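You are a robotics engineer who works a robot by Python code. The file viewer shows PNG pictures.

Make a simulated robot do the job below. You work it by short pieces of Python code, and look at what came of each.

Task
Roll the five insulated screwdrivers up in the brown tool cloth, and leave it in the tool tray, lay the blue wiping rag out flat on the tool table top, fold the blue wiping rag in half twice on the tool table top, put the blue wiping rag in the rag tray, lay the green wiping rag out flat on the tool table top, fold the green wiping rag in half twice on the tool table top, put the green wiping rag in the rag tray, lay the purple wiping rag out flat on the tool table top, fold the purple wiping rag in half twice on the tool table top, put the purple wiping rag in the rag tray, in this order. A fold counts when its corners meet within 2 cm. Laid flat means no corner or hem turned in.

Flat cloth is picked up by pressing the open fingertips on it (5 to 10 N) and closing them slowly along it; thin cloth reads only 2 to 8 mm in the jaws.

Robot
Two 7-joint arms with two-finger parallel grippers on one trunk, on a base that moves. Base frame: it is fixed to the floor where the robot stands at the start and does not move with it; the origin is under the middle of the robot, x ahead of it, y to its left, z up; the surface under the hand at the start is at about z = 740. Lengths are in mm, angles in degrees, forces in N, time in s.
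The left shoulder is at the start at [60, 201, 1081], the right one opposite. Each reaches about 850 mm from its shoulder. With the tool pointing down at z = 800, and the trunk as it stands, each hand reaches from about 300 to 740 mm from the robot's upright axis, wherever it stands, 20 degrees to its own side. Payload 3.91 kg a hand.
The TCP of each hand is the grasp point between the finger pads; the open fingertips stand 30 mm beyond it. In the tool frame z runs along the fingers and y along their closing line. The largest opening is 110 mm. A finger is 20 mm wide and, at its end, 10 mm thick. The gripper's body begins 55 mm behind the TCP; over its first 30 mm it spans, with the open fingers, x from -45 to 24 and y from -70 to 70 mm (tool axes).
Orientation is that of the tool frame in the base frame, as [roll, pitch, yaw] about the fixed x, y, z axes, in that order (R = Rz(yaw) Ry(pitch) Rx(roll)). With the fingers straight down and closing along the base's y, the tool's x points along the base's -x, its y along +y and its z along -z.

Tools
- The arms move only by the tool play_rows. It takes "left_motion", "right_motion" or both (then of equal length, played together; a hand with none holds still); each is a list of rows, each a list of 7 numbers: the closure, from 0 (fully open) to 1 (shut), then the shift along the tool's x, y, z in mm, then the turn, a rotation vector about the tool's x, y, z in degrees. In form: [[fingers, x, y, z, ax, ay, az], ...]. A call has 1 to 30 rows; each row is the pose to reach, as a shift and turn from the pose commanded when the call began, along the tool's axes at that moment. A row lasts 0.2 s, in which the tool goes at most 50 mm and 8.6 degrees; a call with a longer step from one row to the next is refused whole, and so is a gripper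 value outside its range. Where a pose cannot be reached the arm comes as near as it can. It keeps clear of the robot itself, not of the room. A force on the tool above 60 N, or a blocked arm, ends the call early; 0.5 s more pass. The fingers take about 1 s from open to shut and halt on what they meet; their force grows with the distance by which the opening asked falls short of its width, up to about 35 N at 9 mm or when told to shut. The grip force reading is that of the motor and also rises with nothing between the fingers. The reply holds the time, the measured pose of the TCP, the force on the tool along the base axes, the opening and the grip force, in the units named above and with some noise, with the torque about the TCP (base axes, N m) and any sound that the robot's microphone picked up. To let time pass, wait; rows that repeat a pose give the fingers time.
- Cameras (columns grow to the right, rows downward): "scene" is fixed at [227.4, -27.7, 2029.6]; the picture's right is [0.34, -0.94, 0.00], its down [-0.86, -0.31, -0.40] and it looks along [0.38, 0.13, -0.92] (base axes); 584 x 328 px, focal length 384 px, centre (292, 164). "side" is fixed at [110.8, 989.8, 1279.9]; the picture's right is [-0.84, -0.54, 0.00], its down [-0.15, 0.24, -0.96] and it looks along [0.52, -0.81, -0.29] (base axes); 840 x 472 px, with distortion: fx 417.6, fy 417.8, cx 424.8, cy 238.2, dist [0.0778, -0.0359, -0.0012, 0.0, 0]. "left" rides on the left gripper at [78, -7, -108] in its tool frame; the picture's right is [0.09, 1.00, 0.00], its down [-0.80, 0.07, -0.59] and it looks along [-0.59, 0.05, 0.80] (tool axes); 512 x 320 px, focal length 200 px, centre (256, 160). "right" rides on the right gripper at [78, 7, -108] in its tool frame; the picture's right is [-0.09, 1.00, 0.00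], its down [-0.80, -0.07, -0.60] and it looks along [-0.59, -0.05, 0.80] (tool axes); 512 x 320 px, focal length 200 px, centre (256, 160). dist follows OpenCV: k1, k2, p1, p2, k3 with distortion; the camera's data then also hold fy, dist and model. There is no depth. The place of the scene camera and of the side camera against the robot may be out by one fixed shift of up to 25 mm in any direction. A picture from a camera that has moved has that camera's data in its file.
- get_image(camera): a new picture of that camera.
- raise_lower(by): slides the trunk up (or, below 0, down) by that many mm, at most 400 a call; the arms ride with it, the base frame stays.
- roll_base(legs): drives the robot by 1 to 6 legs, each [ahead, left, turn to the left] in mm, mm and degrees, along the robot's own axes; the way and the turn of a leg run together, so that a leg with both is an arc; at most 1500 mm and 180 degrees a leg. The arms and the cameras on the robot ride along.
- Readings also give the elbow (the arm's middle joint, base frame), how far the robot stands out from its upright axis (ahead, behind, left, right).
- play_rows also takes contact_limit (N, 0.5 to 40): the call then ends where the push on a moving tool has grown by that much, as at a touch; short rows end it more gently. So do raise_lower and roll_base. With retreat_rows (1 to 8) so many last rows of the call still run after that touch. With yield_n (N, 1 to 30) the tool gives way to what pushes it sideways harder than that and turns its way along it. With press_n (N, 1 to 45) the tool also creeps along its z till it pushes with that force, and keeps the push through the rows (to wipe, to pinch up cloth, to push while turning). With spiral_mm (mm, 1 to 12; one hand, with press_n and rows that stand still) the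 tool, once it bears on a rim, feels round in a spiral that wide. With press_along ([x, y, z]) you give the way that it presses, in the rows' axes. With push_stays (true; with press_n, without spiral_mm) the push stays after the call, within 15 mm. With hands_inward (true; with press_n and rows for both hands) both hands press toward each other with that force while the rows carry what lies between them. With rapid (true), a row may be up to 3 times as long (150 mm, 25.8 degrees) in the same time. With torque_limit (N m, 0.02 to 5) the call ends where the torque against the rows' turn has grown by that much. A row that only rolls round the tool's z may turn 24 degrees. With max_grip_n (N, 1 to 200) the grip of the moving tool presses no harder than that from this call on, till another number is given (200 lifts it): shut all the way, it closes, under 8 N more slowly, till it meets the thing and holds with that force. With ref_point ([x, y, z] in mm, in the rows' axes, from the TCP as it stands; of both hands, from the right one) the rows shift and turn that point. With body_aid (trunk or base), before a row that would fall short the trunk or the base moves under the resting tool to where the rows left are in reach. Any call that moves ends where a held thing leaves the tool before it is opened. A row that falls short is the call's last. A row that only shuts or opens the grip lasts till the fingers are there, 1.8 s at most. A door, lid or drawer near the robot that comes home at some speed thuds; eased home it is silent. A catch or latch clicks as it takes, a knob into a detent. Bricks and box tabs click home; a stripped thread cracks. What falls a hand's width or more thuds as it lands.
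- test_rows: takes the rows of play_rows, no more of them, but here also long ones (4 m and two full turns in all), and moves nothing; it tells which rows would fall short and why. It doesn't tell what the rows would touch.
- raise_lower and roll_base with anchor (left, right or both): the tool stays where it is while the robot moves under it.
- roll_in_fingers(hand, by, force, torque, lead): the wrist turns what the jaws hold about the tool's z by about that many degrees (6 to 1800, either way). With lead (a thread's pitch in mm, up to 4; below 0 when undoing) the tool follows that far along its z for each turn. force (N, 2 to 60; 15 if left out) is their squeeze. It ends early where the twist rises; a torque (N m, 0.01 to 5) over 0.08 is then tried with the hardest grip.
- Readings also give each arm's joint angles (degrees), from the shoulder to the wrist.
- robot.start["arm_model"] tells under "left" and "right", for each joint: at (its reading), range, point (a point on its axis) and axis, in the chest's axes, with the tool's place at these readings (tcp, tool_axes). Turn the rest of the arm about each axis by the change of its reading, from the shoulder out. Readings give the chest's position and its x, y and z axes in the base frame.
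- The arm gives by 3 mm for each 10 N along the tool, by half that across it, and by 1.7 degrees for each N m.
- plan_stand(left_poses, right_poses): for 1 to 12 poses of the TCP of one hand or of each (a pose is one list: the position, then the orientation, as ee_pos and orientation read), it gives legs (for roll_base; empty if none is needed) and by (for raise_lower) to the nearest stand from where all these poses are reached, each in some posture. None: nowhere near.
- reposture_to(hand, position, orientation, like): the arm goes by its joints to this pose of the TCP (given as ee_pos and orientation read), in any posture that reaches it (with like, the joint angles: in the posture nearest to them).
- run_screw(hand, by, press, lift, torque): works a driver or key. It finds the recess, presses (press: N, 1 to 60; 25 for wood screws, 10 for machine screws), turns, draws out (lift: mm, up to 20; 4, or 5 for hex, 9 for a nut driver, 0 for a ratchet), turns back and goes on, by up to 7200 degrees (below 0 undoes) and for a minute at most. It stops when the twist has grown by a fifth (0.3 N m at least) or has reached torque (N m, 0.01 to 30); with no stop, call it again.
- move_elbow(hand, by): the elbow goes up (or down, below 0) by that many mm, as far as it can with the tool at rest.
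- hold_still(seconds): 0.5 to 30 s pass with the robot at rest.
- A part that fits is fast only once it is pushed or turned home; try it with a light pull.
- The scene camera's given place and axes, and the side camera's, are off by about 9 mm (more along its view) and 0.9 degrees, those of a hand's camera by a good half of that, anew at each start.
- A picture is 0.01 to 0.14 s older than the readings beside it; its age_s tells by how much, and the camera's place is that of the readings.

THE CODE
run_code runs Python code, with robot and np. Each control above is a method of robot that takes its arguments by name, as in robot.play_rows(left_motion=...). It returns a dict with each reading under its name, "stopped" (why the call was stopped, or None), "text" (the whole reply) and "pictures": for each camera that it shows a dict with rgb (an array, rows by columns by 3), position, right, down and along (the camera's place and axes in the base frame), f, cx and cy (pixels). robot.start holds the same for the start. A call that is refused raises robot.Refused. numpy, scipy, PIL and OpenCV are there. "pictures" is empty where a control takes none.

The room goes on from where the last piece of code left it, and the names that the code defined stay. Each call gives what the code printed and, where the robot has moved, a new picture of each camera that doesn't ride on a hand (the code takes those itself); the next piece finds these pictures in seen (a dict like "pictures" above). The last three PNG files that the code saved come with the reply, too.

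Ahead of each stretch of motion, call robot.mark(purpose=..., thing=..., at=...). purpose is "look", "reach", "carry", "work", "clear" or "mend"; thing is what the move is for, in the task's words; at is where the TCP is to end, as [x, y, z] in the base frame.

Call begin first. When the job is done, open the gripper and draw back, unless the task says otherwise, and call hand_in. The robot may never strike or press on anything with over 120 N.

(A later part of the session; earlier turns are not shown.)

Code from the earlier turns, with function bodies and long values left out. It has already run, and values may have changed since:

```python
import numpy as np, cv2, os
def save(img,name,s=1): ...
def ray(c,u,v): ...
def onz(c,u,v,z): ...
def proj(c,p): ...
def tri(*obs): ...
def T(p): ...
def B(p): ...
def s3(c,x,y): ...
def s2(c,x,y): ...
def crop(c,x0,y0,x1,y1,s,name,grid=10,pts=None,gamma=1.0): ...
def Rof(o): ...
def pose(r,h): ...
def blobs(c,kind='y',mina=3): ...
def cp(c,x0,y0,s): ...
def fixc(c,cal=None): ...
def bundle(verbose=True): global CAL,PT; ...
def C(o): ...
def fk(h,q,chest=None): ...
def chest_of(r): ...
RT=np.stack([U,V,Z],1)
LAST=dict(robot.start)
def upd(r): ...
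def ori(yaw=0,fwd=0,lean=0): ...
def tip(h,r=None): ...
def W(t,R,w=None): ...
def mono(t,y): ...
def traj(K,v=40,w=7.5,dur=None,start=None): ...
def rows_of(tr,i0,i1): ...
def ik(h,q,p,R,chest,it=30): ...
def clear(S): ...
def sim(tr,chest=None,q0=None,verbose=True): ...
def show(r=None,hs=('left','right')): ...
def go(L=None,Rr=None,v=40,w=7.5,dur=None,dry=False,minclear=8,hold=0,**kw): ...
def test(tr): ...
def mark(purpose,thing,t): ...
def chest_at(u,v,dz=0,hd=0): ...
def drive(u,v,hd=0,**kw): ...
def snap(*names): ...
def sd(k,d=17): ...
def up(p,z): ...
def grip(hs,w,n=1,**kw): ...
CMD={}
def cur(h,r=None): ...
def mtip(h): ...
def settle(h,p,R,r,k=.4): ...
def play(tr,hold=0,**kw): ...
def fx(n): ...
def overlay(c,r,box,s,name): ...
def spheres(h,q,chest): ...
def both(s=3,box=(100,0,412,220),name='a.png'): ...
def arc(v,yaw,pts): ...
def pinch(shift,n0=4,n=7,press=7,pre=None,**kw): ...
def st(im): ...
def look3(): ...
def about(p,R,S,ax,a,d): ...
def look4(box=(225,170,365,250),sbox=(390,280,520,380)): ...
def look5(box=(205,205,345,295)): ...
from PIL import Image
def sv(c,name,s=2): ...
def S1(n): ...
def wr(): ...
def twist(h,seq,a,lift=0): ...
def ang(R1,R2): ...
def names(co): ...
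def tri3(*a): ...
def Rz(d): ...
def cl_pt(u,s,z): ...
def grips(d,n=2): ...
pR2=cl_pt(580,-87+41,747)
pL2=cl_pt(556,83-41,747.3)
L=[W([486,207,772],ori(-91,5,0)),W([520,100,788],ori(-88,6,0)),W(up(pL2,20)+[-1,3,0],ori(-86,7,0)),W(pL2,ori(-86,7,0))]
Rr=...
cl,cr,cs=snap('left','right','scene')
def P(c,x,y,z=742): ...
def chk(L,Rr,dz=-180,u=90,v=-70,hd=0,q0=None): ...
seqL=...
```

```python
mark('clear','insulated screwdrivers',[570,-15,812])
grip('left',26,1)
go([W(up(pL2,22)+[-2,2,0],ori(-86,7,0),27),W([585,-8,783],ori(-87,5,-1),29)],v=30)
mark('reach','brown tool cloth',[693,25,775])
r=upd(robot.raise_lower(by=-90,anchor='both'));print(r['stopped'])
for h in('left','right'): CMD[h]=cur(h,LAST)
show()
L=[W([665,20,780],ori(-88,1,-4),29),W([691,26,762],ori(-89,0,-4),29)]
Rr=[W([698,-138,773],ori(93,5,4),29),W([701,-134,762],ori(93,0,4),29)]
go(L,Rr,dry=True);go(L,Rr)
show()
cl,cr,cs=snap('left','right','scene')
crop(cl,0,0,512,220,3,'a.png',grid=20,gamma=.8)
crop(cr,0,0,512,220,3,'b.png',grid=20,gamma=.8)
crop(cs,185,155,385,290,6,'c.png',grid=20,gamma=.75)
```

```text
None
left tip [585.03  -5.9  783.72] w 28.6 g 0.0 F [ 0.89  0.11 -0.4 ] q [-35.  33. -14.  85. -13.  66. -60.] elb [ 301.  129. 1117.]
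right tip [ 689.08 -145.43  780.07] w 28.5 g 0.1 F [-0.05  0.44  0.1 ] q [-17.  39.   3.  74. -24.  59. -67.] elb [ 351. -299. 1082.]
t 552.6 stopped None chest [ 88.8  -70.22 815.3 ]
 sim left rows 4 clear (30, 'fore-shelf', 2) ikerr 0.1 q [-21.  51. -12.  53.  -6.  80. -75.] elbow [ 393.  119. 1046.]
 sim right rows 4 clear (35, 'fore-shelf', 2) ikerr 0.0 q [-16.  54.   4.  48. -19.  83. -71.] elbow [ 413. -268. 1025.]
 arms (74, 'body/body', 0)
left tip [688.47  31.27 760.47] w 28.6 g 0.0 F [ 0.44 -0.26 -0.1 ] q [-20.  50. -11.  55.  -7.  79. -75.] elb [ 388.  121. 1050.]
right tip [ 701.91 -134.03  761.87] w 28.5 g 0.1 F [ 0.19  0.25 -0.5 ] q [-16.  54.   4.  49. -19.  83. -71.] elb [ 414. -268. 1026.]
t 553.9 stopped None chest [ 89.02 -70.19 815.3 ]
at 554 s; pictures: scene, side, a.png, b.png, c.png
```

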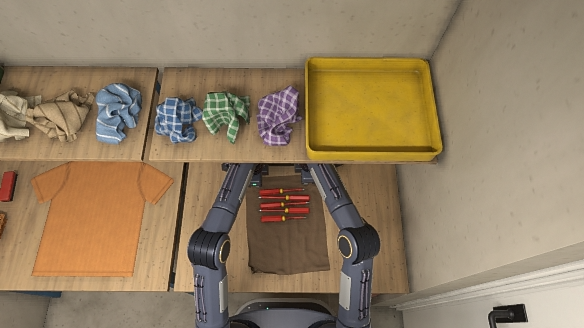

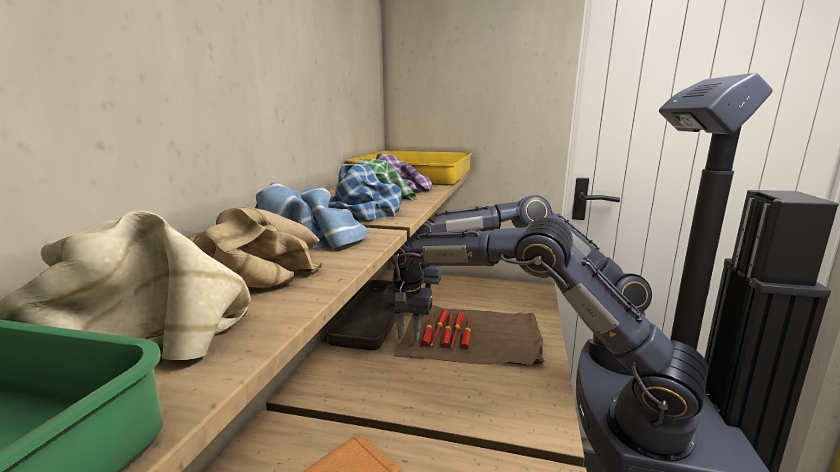

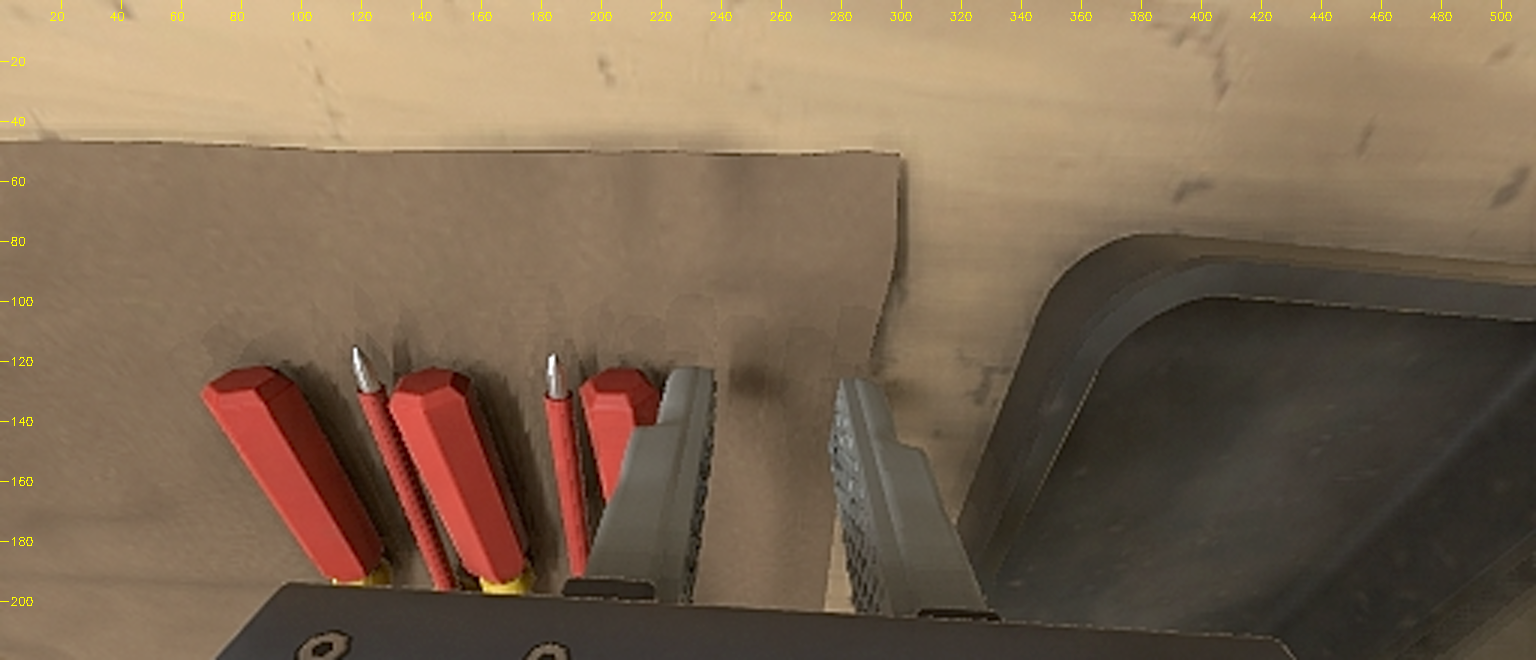

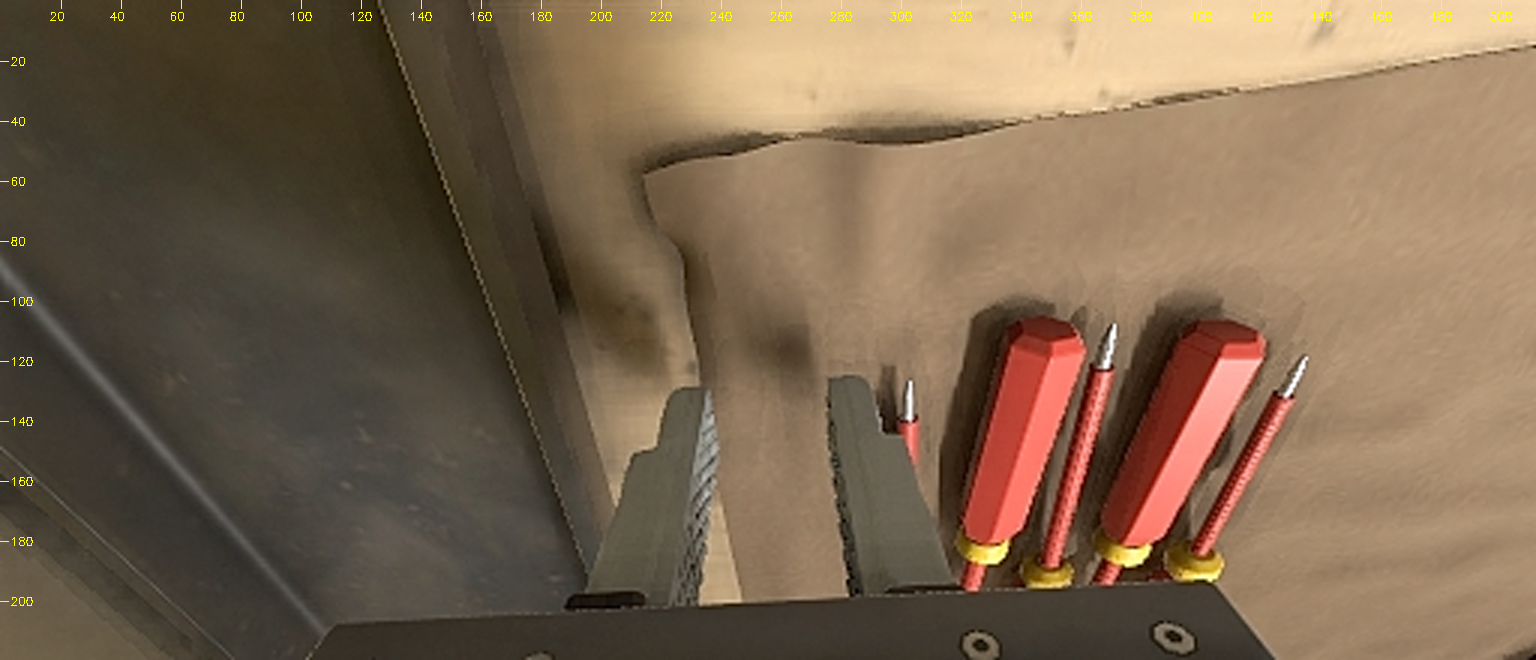

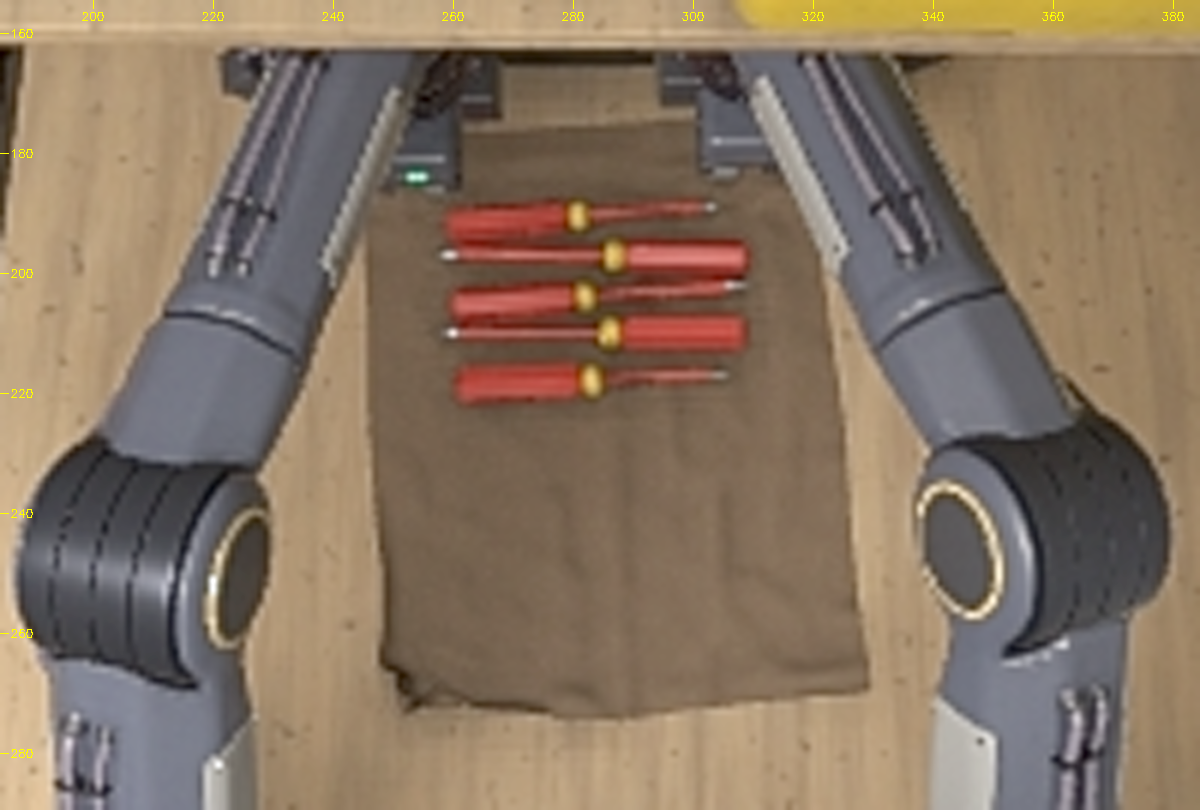

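```python
for xy in [(299,52),(297,95),(290,120),(278,170),(275,200)]: print('L',P(cl,*xy))
for xy in [(215,58),(227,88),(233,120),(240,160),(247,198)]: print('R',P(cr,*xy))
```

```text
L [711.3  83.3 742. ]
L [716.6  55.5 742. ]
L [715.8  34.9 742. ]
L [715.7 -19.8 742. ]
L [720.2 -65.6 742. ]
R [ 727.7 -189.3  742. ]
R [ 722.  -168.6  742. ]
R [ 720.2 -141.8  742. ]
R [717.7 -98.  742. ]
R [714.1 -39.9 742. ]
at 554 s; pictures: none, as the robot has not moved
```

```python
mark('reach','brown tool cloth',[696,12,772])
go([W([695,14,752],ori(-89,0,-4),29),W([696,12,744.5],ori(-89,0,-4),29)],[W([701,-131,752],ori(93,0,4),29),W([701,-130,744.5],ori(93,0,4),29)],v=15)
show()
r=pinch({'left':[-11,0,0],'right':[-11,0,0]})
show()
cl,cr,cs=snap('left','right','scene')
crop(cl,60,20,400,220,4,'a.png',grid=20,gamma=.8)
crop(cr,112,20,452,220,4,'b.png',grid=20,gamma=.8)
crop(cs,185,155,385,290,6,'c.png',grid=20,gamma=.75)
```

```text
left tip [697.22  12.15 745.47] w 28.6 g 0.0 F [-0.08  0.67  0.1 ] q [-21.  53. -11.  53.  -7.  78. -74.] elb [ 402.  114. 1038.]
right tip [ 701.06 -130.36  745.97] w 28.5 g 0.0 F [ 0.03 -0.22 -0.3 ] q [-16.  54.   4.  51. -19.  80. -71.] elb [ 417. -265. 1025.]
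t 554.9 stopped None chest [ 89.02 -70.19 815.3 ]
left tip [686.26  10.53 742.98] w 2.5 g 6.5 F [1.65 0.16 7.4 ] q [-22.  51. -11.  58.  -8.  75. -73.] elb [ 392.  115. 1048.]
right tip [ 691.56 -130.95  741.27] w 2.4 g 10.5 F [2.19 0.18 7.  ] q [-16.  52.   4.  55. -19.  78. -70.] elb [ 408. -273. 1029.]
t 557.4 stopped None chest [ 88.71 -70.19 815.4 ]
at 557 s; pictures: scene, side, a.png, b.png, c.png
```

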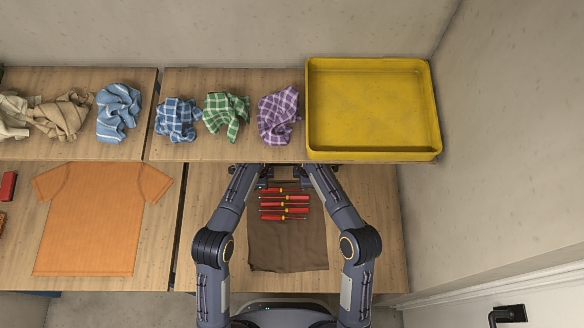

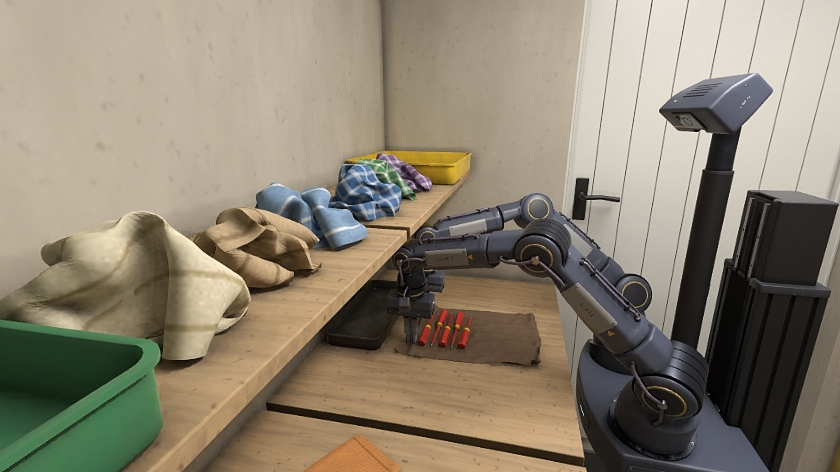

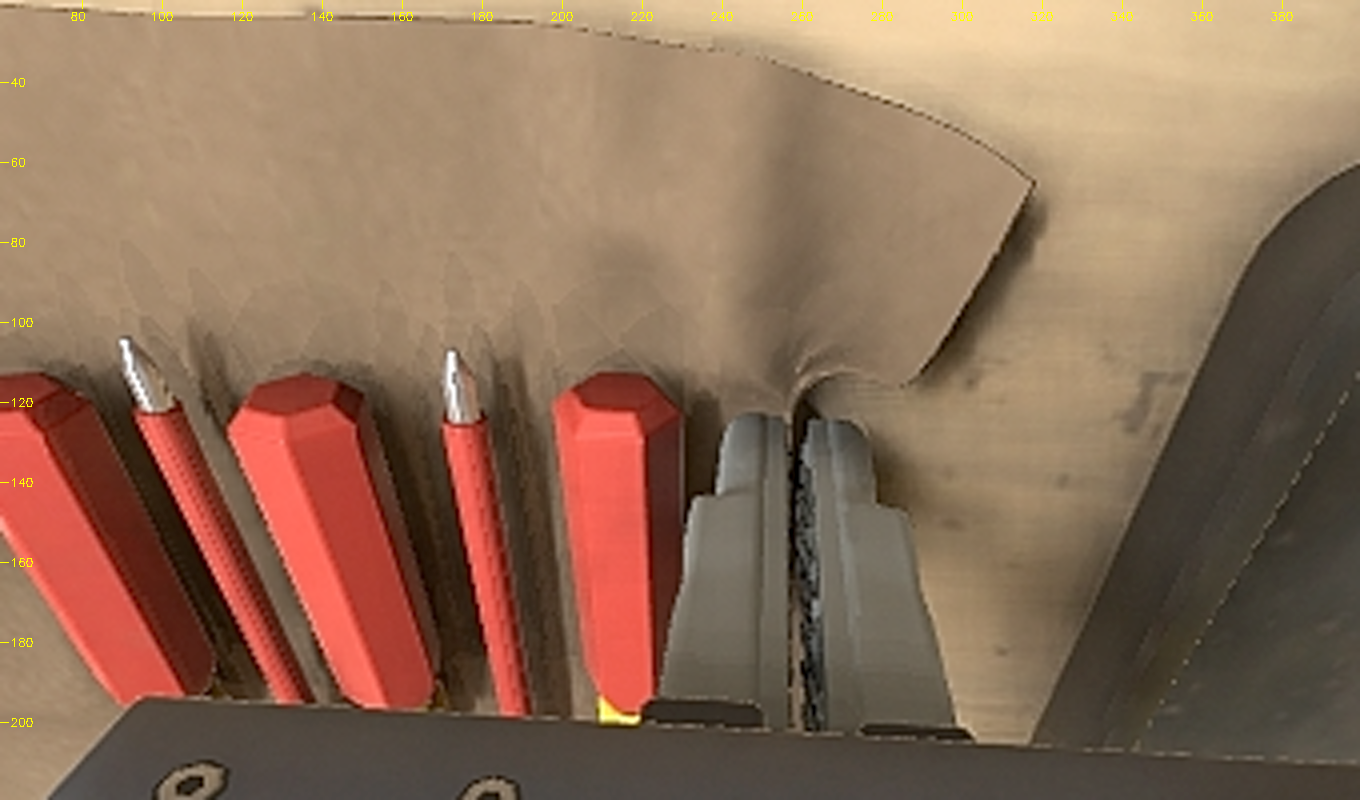

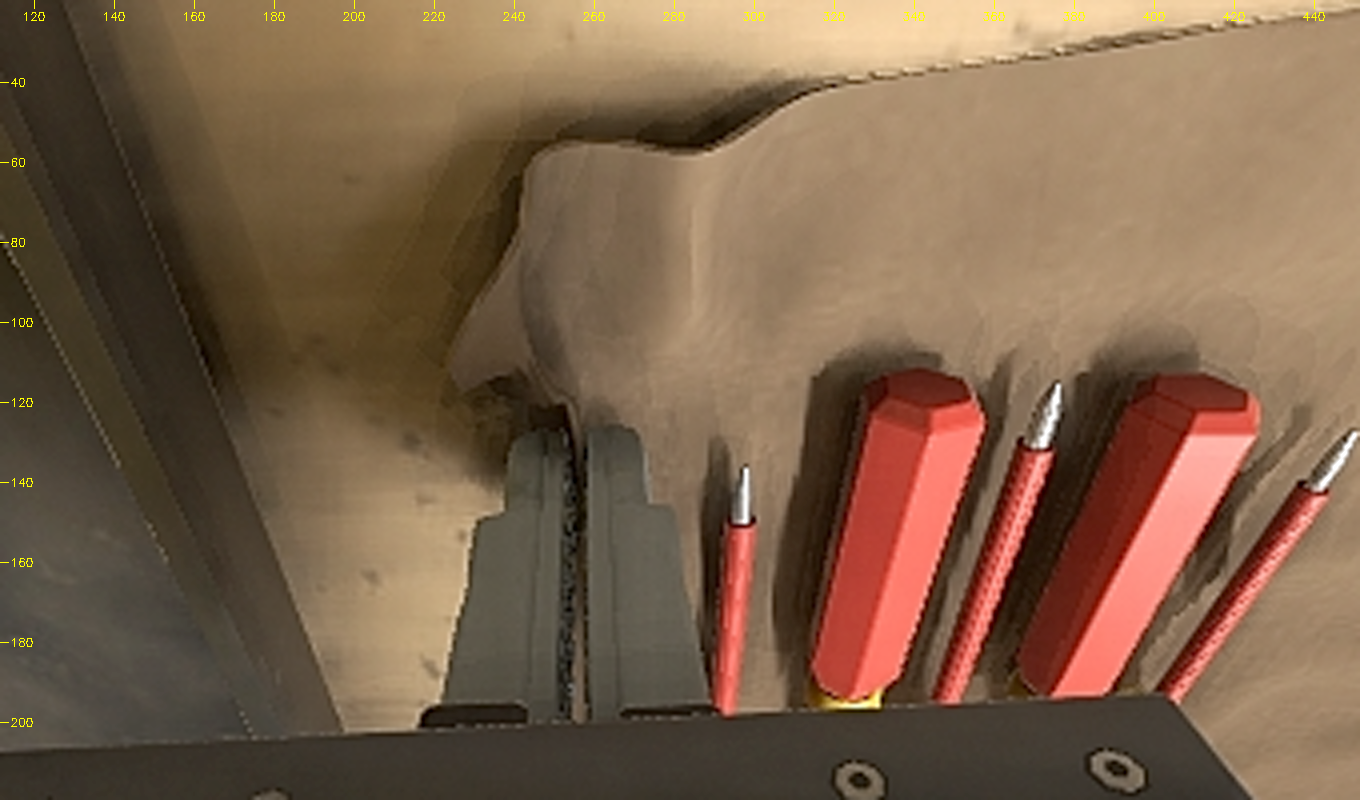

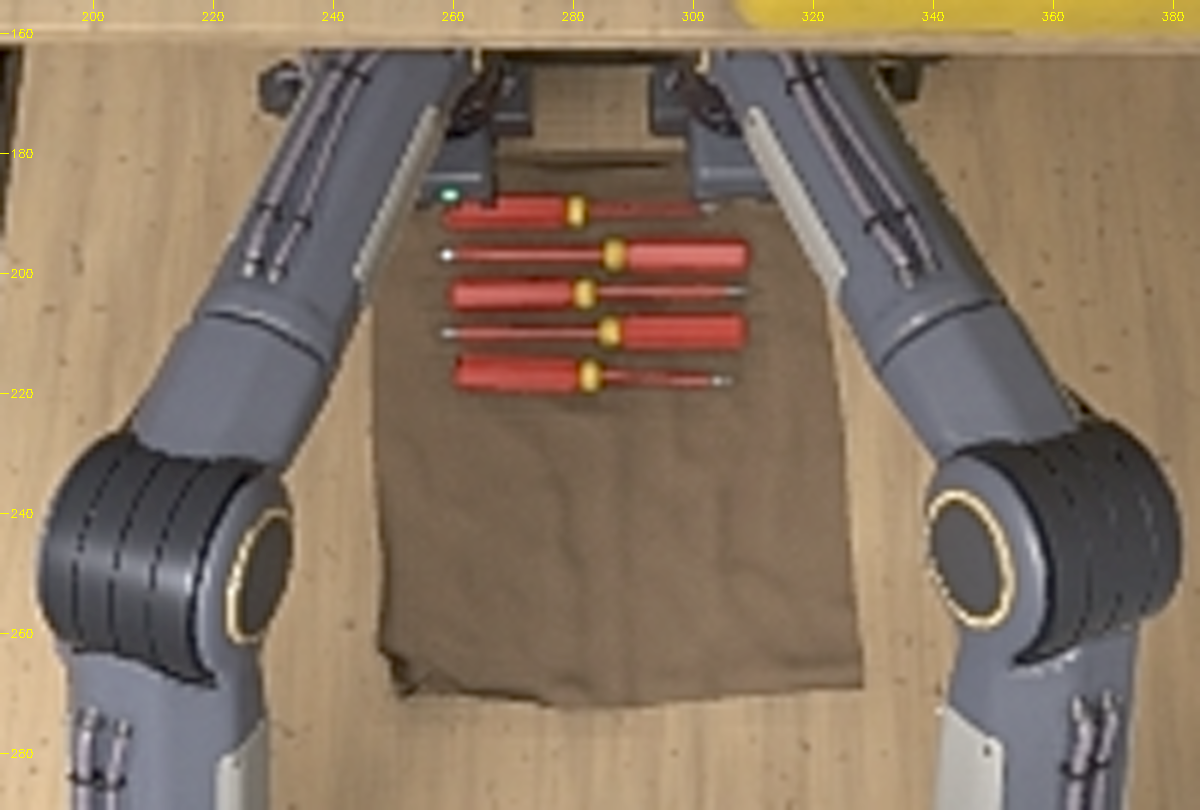

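```python
mark('work','brown tool cloth',[570,2,798])
def both(pts,off=(6,-141),yl=-88,yr=93,ln=4,vl0=10.5,u0=686,slope=.07,w=None):
    L=[];R=[]
    for u,z,f in pts:
        v=vl0-(u0-u)*slope
        L.append(W([u,v,z],ori(yl,f,-ln),w));R.append(W([u+off[0],v+off[1],z],ori(yr,f,ln),w))
    return L,R
L,Rr=both([(682,756,0),(672,768,0),(652,773,0),(620,773,0)])
go(L,Rr,v=12)
show()
cl,cr,cs,cd=snap('left','right','scene','side')
im=np.vstack([crop(cl,60,20,400,220,3,None,grid=20,gamma=.8),crop(cr,112,20,452,220,3,None,grid=20,gamma=.8)]);Image.fromarray(im).save('a.png')
crop(cd,380,280,560,380,7,'b.png',grid=20,gamma=.8)
crop(cs,215,155,355,290,7,'c.png',grid=20,gamma=.75)
```

```text
left tip [620.22   6.71 770.17] w 2.5 g 6.4 F [0.5 1.1 1.1] q [-26.  40. -11.  73.  -9.  73. -68.] elb [ 344.  130. 1089.]
right tip [ 624.94 -133.3   770.88] w 2.4 g 10.7 F [-0.49  0.71  0.  ] q [-18.  40.   5.  72. -19.  75. -65.] elb [ 360. -295. 1078.]
t 559.5 stopped None chest [ 88.9  -70.25 815.3 ]
at 560 s; pictures: scene, side, a.png, b.png, c.png
```

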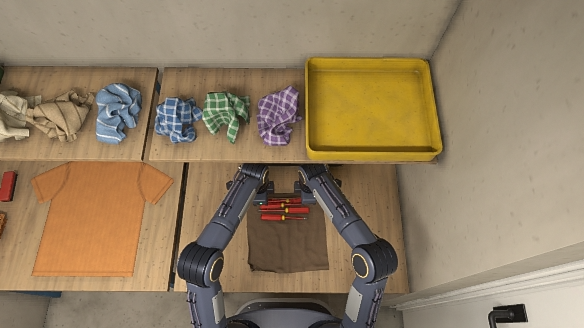

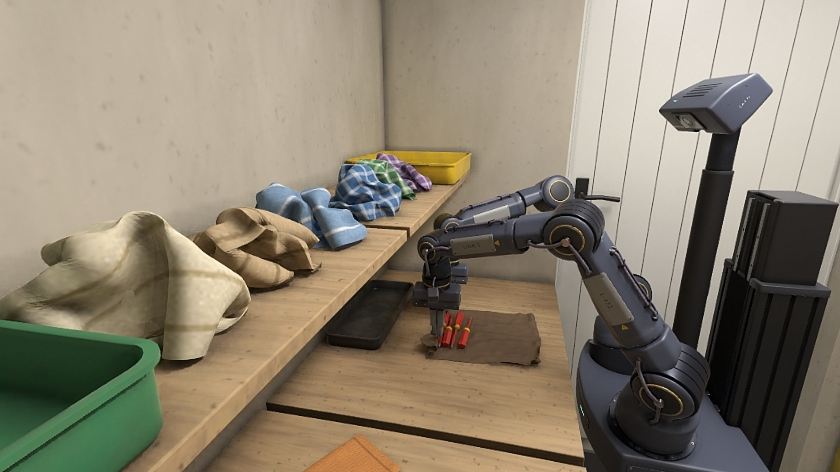

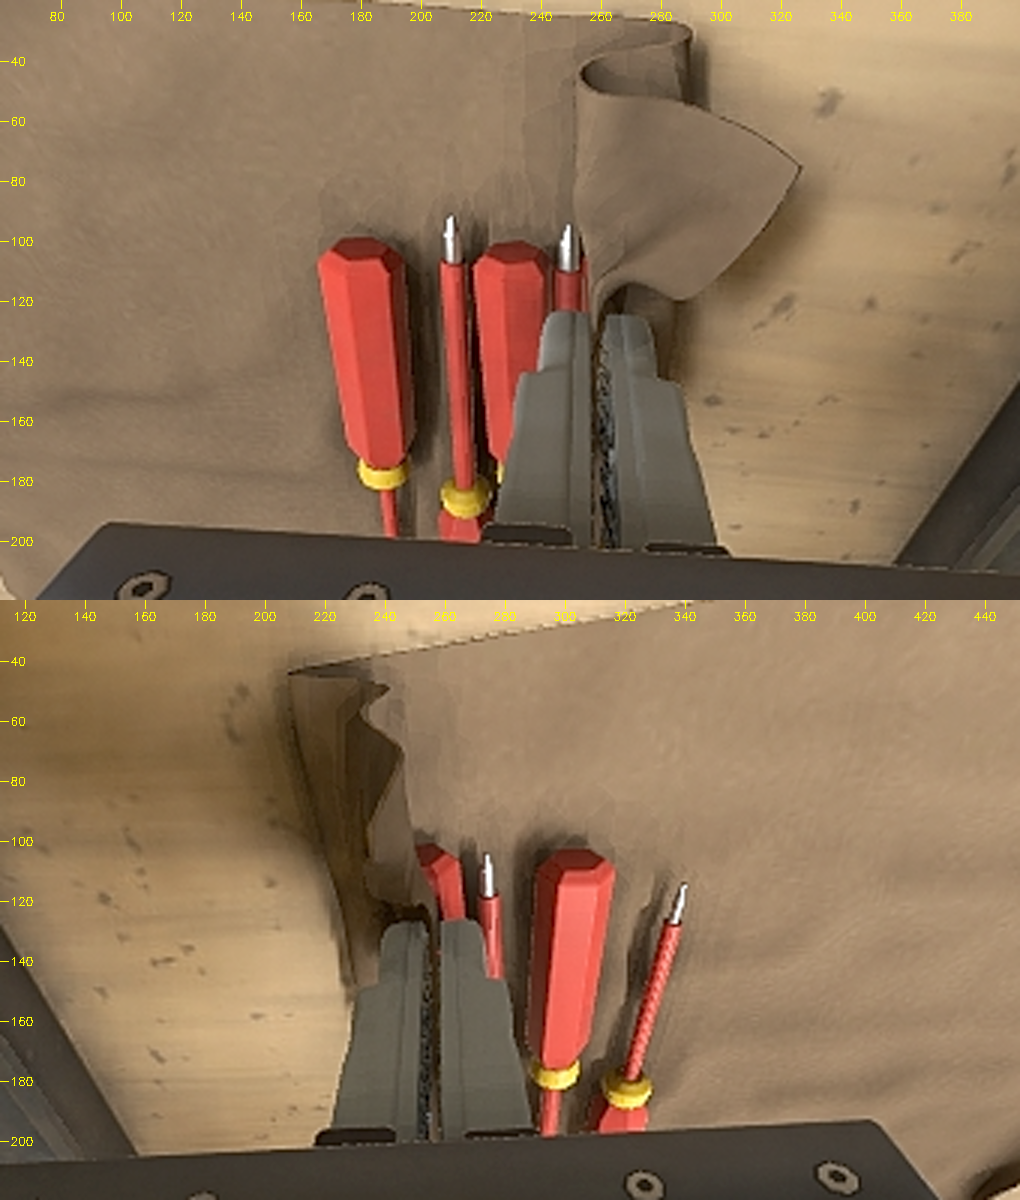

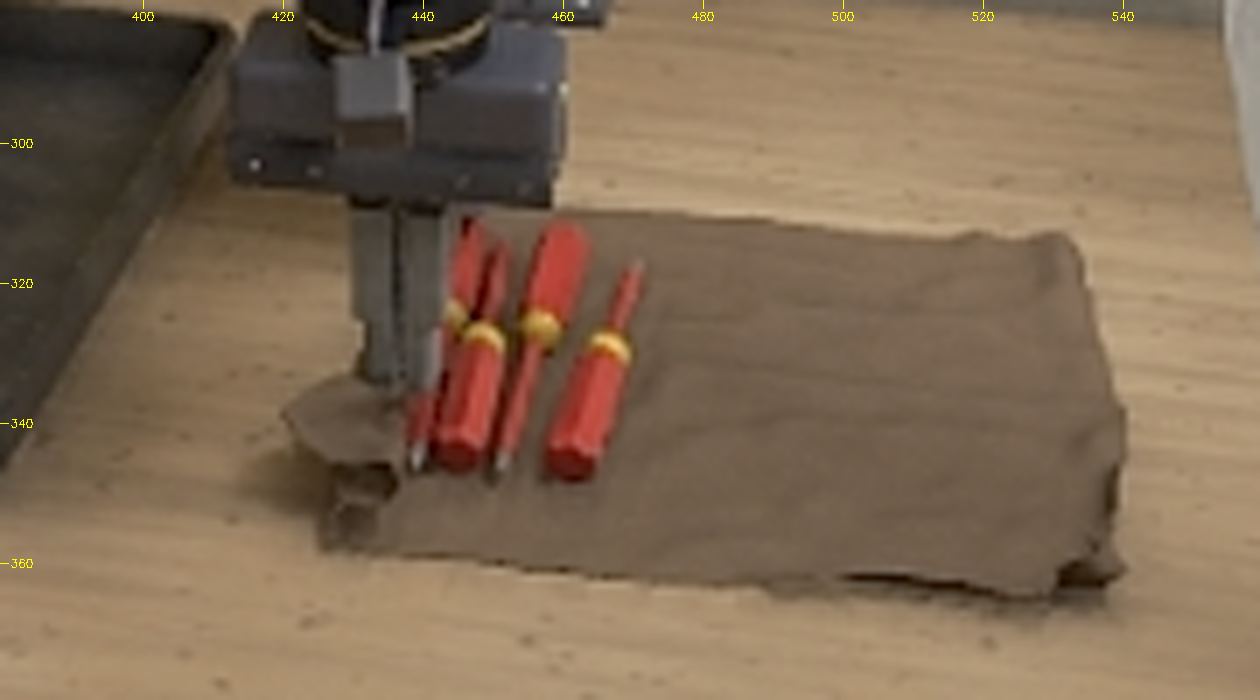

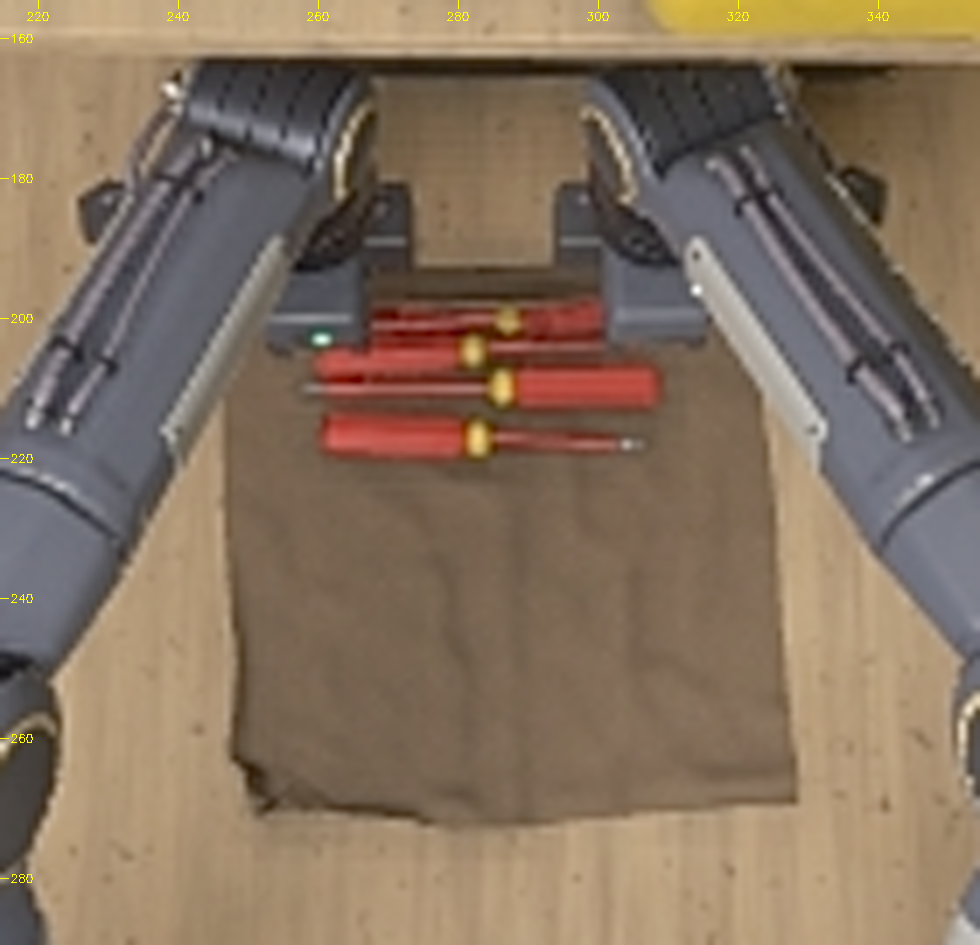

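```python
mark('work','brown tool cloth',[565,2,800])
L,Rr=both([(595,775,0),(568,773,0)],off=(4,-141))
go(L,Rr,v=11)
show()
def look4():
    cl,cr,cs,cd=snap('left','right','scene','side')
    im=np.vstack([crop(cl,60,0,420,220,3,None,grid=20,gamma=.7),crop(cr,92,0,452,220,3,None,grid=20,gamma=.7)]);Image.fromarray(im).save('a.png')
    crop(cd,380,280,560,380,7,'b.png',grid=20,gamma=.75)
    crop(cs,215,155,355,290,7,'c.png',grid=20,gamma=.7)
    return cl,cr,cs,cd
cl,cr,cs,cd=look4()
```

```text
left tip [567.43   3.62 771.27] w 2.6 g 6.3 F [0.38 0.18 0.6 ] q [-30.  32. -11.  86. -10.  69. -64.] elb [ 305.  147. 1112.]
right tip [ 570.55 -138.35  769.08] w 2.4 g 10.4 F [-0.4   0.36  0.2 ] q [-19.  32.   5.  86. -19.  70. -62.] elb [ 321. -315. 1102.]
t 561.0 stopped None chest [ 88.58 -70.25 815.3 ]
at 561 s; pictures: scene, side, a.png, b.png, c.png
```

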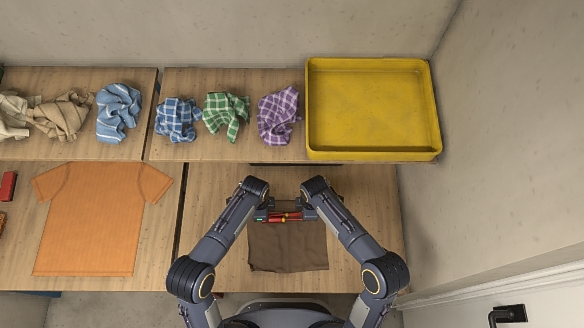

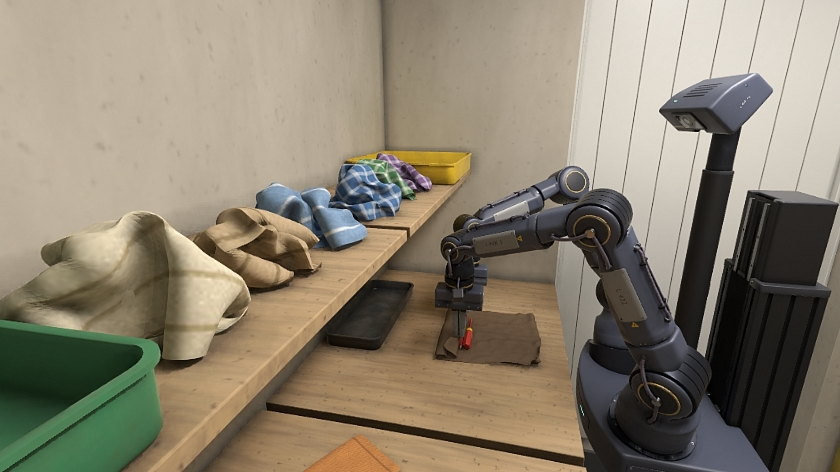

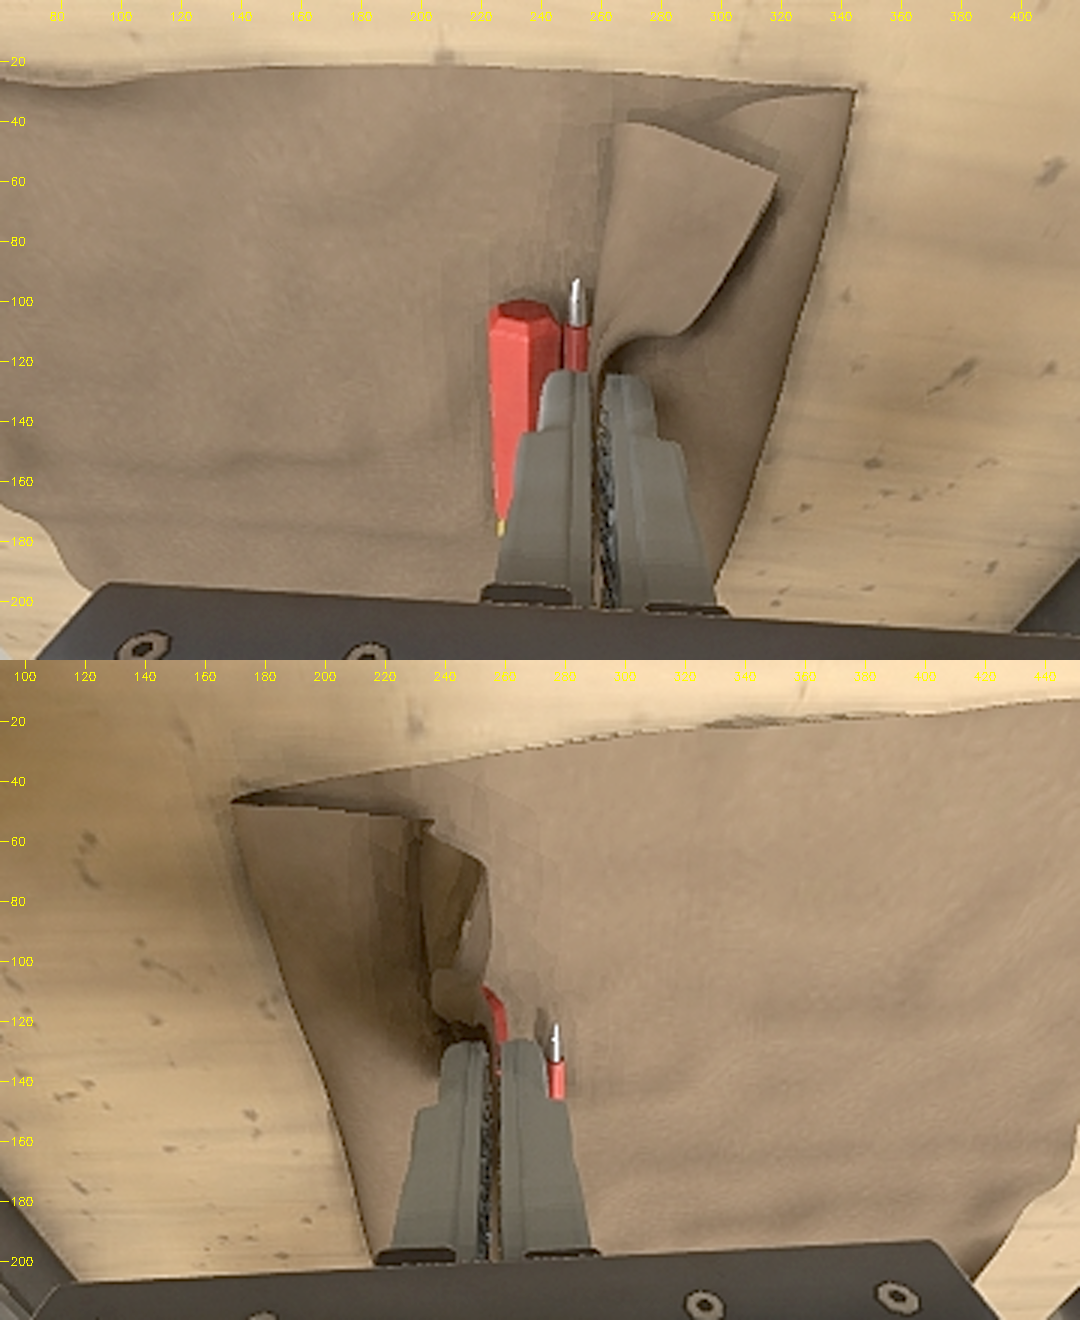

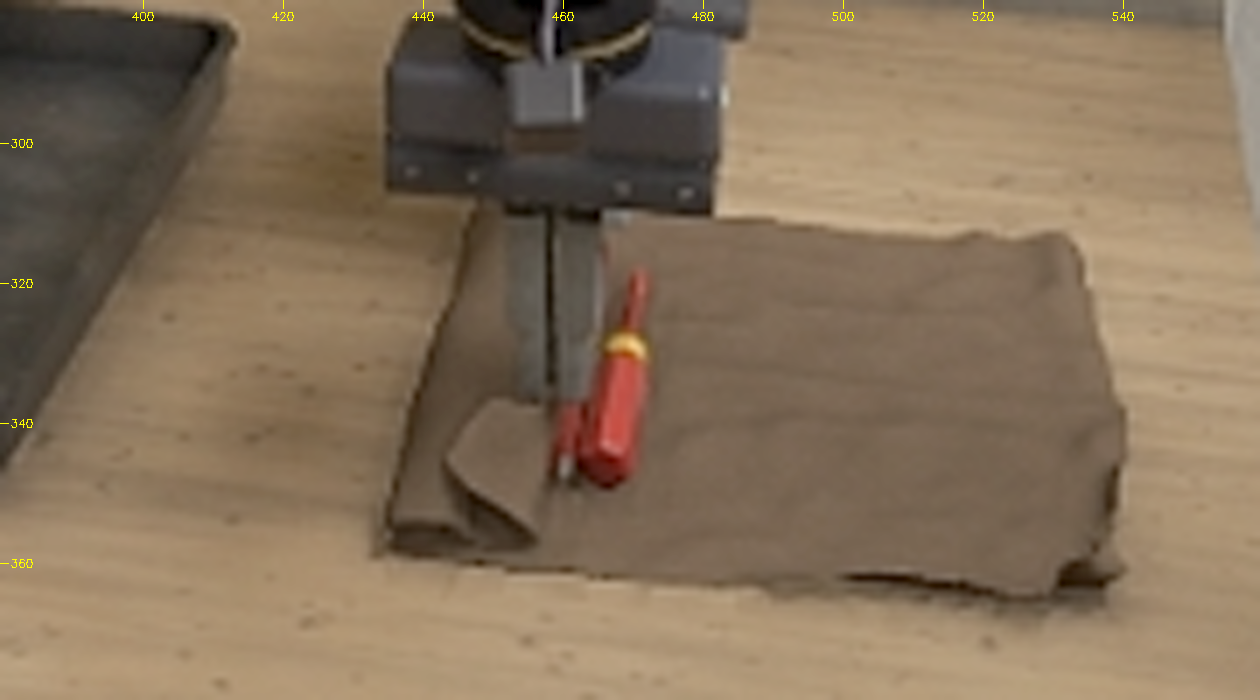

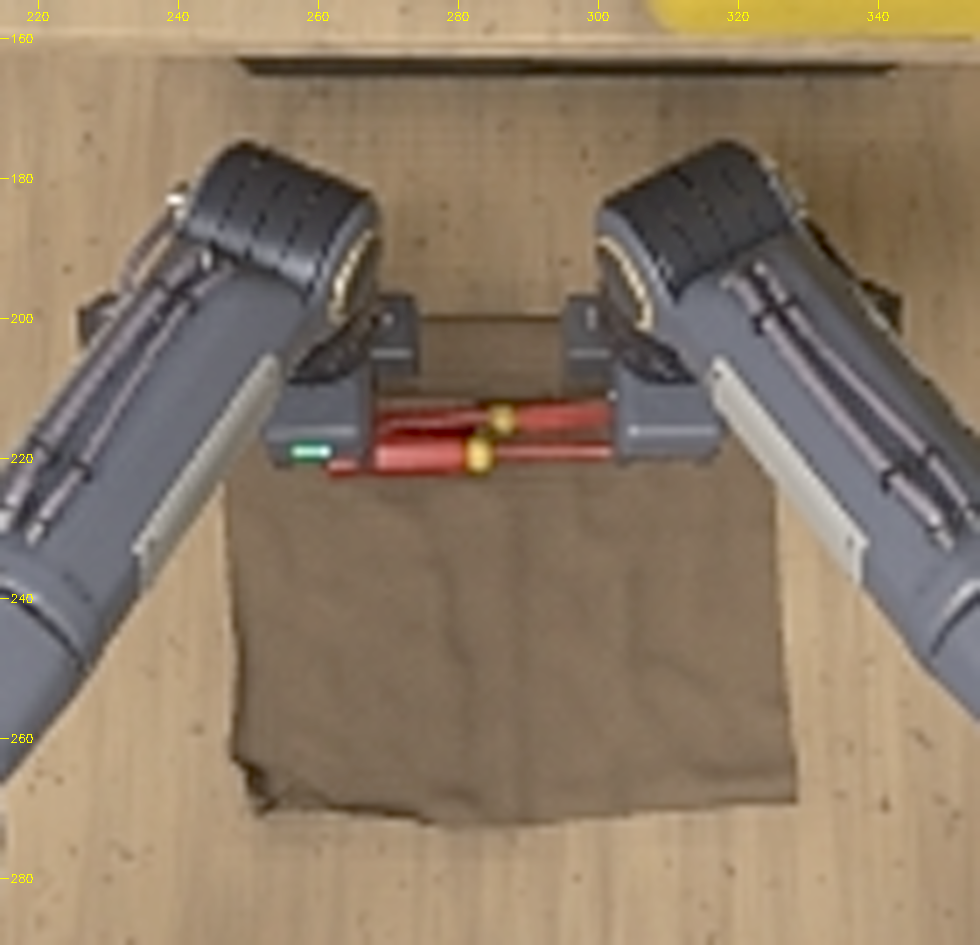

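```python
mark('work','brown tool cloth',[535,0,800])
L,Rr=both([(550,772,0),(534,770,0)],off=(3,-141))
go(L,Rr,v=9)
show()
cl,cr,cs,cd=look4()
```

```text
left tip [533.96   0.48 769.37] w 2.5 g 6.2 F [ 1.1  -0.18 -0.4 ] q [-32.  28. -10.  94. -11.  65. -61.] elb [ 280.  157. 1128.]
right tip [ 535.26 -142.47  771.27] w 2.4 g 10.6 F [0.31 1.16 0.  ] q [-20.  27.   6.  94. -19.  67. -59.] elb [ 294. -325. 1112.]
t 562.7 stopped None chest [ 88.71 -70.19 815.3 ]
at 563 s; pictures: scene, side, a.png, b.png, c.png
```

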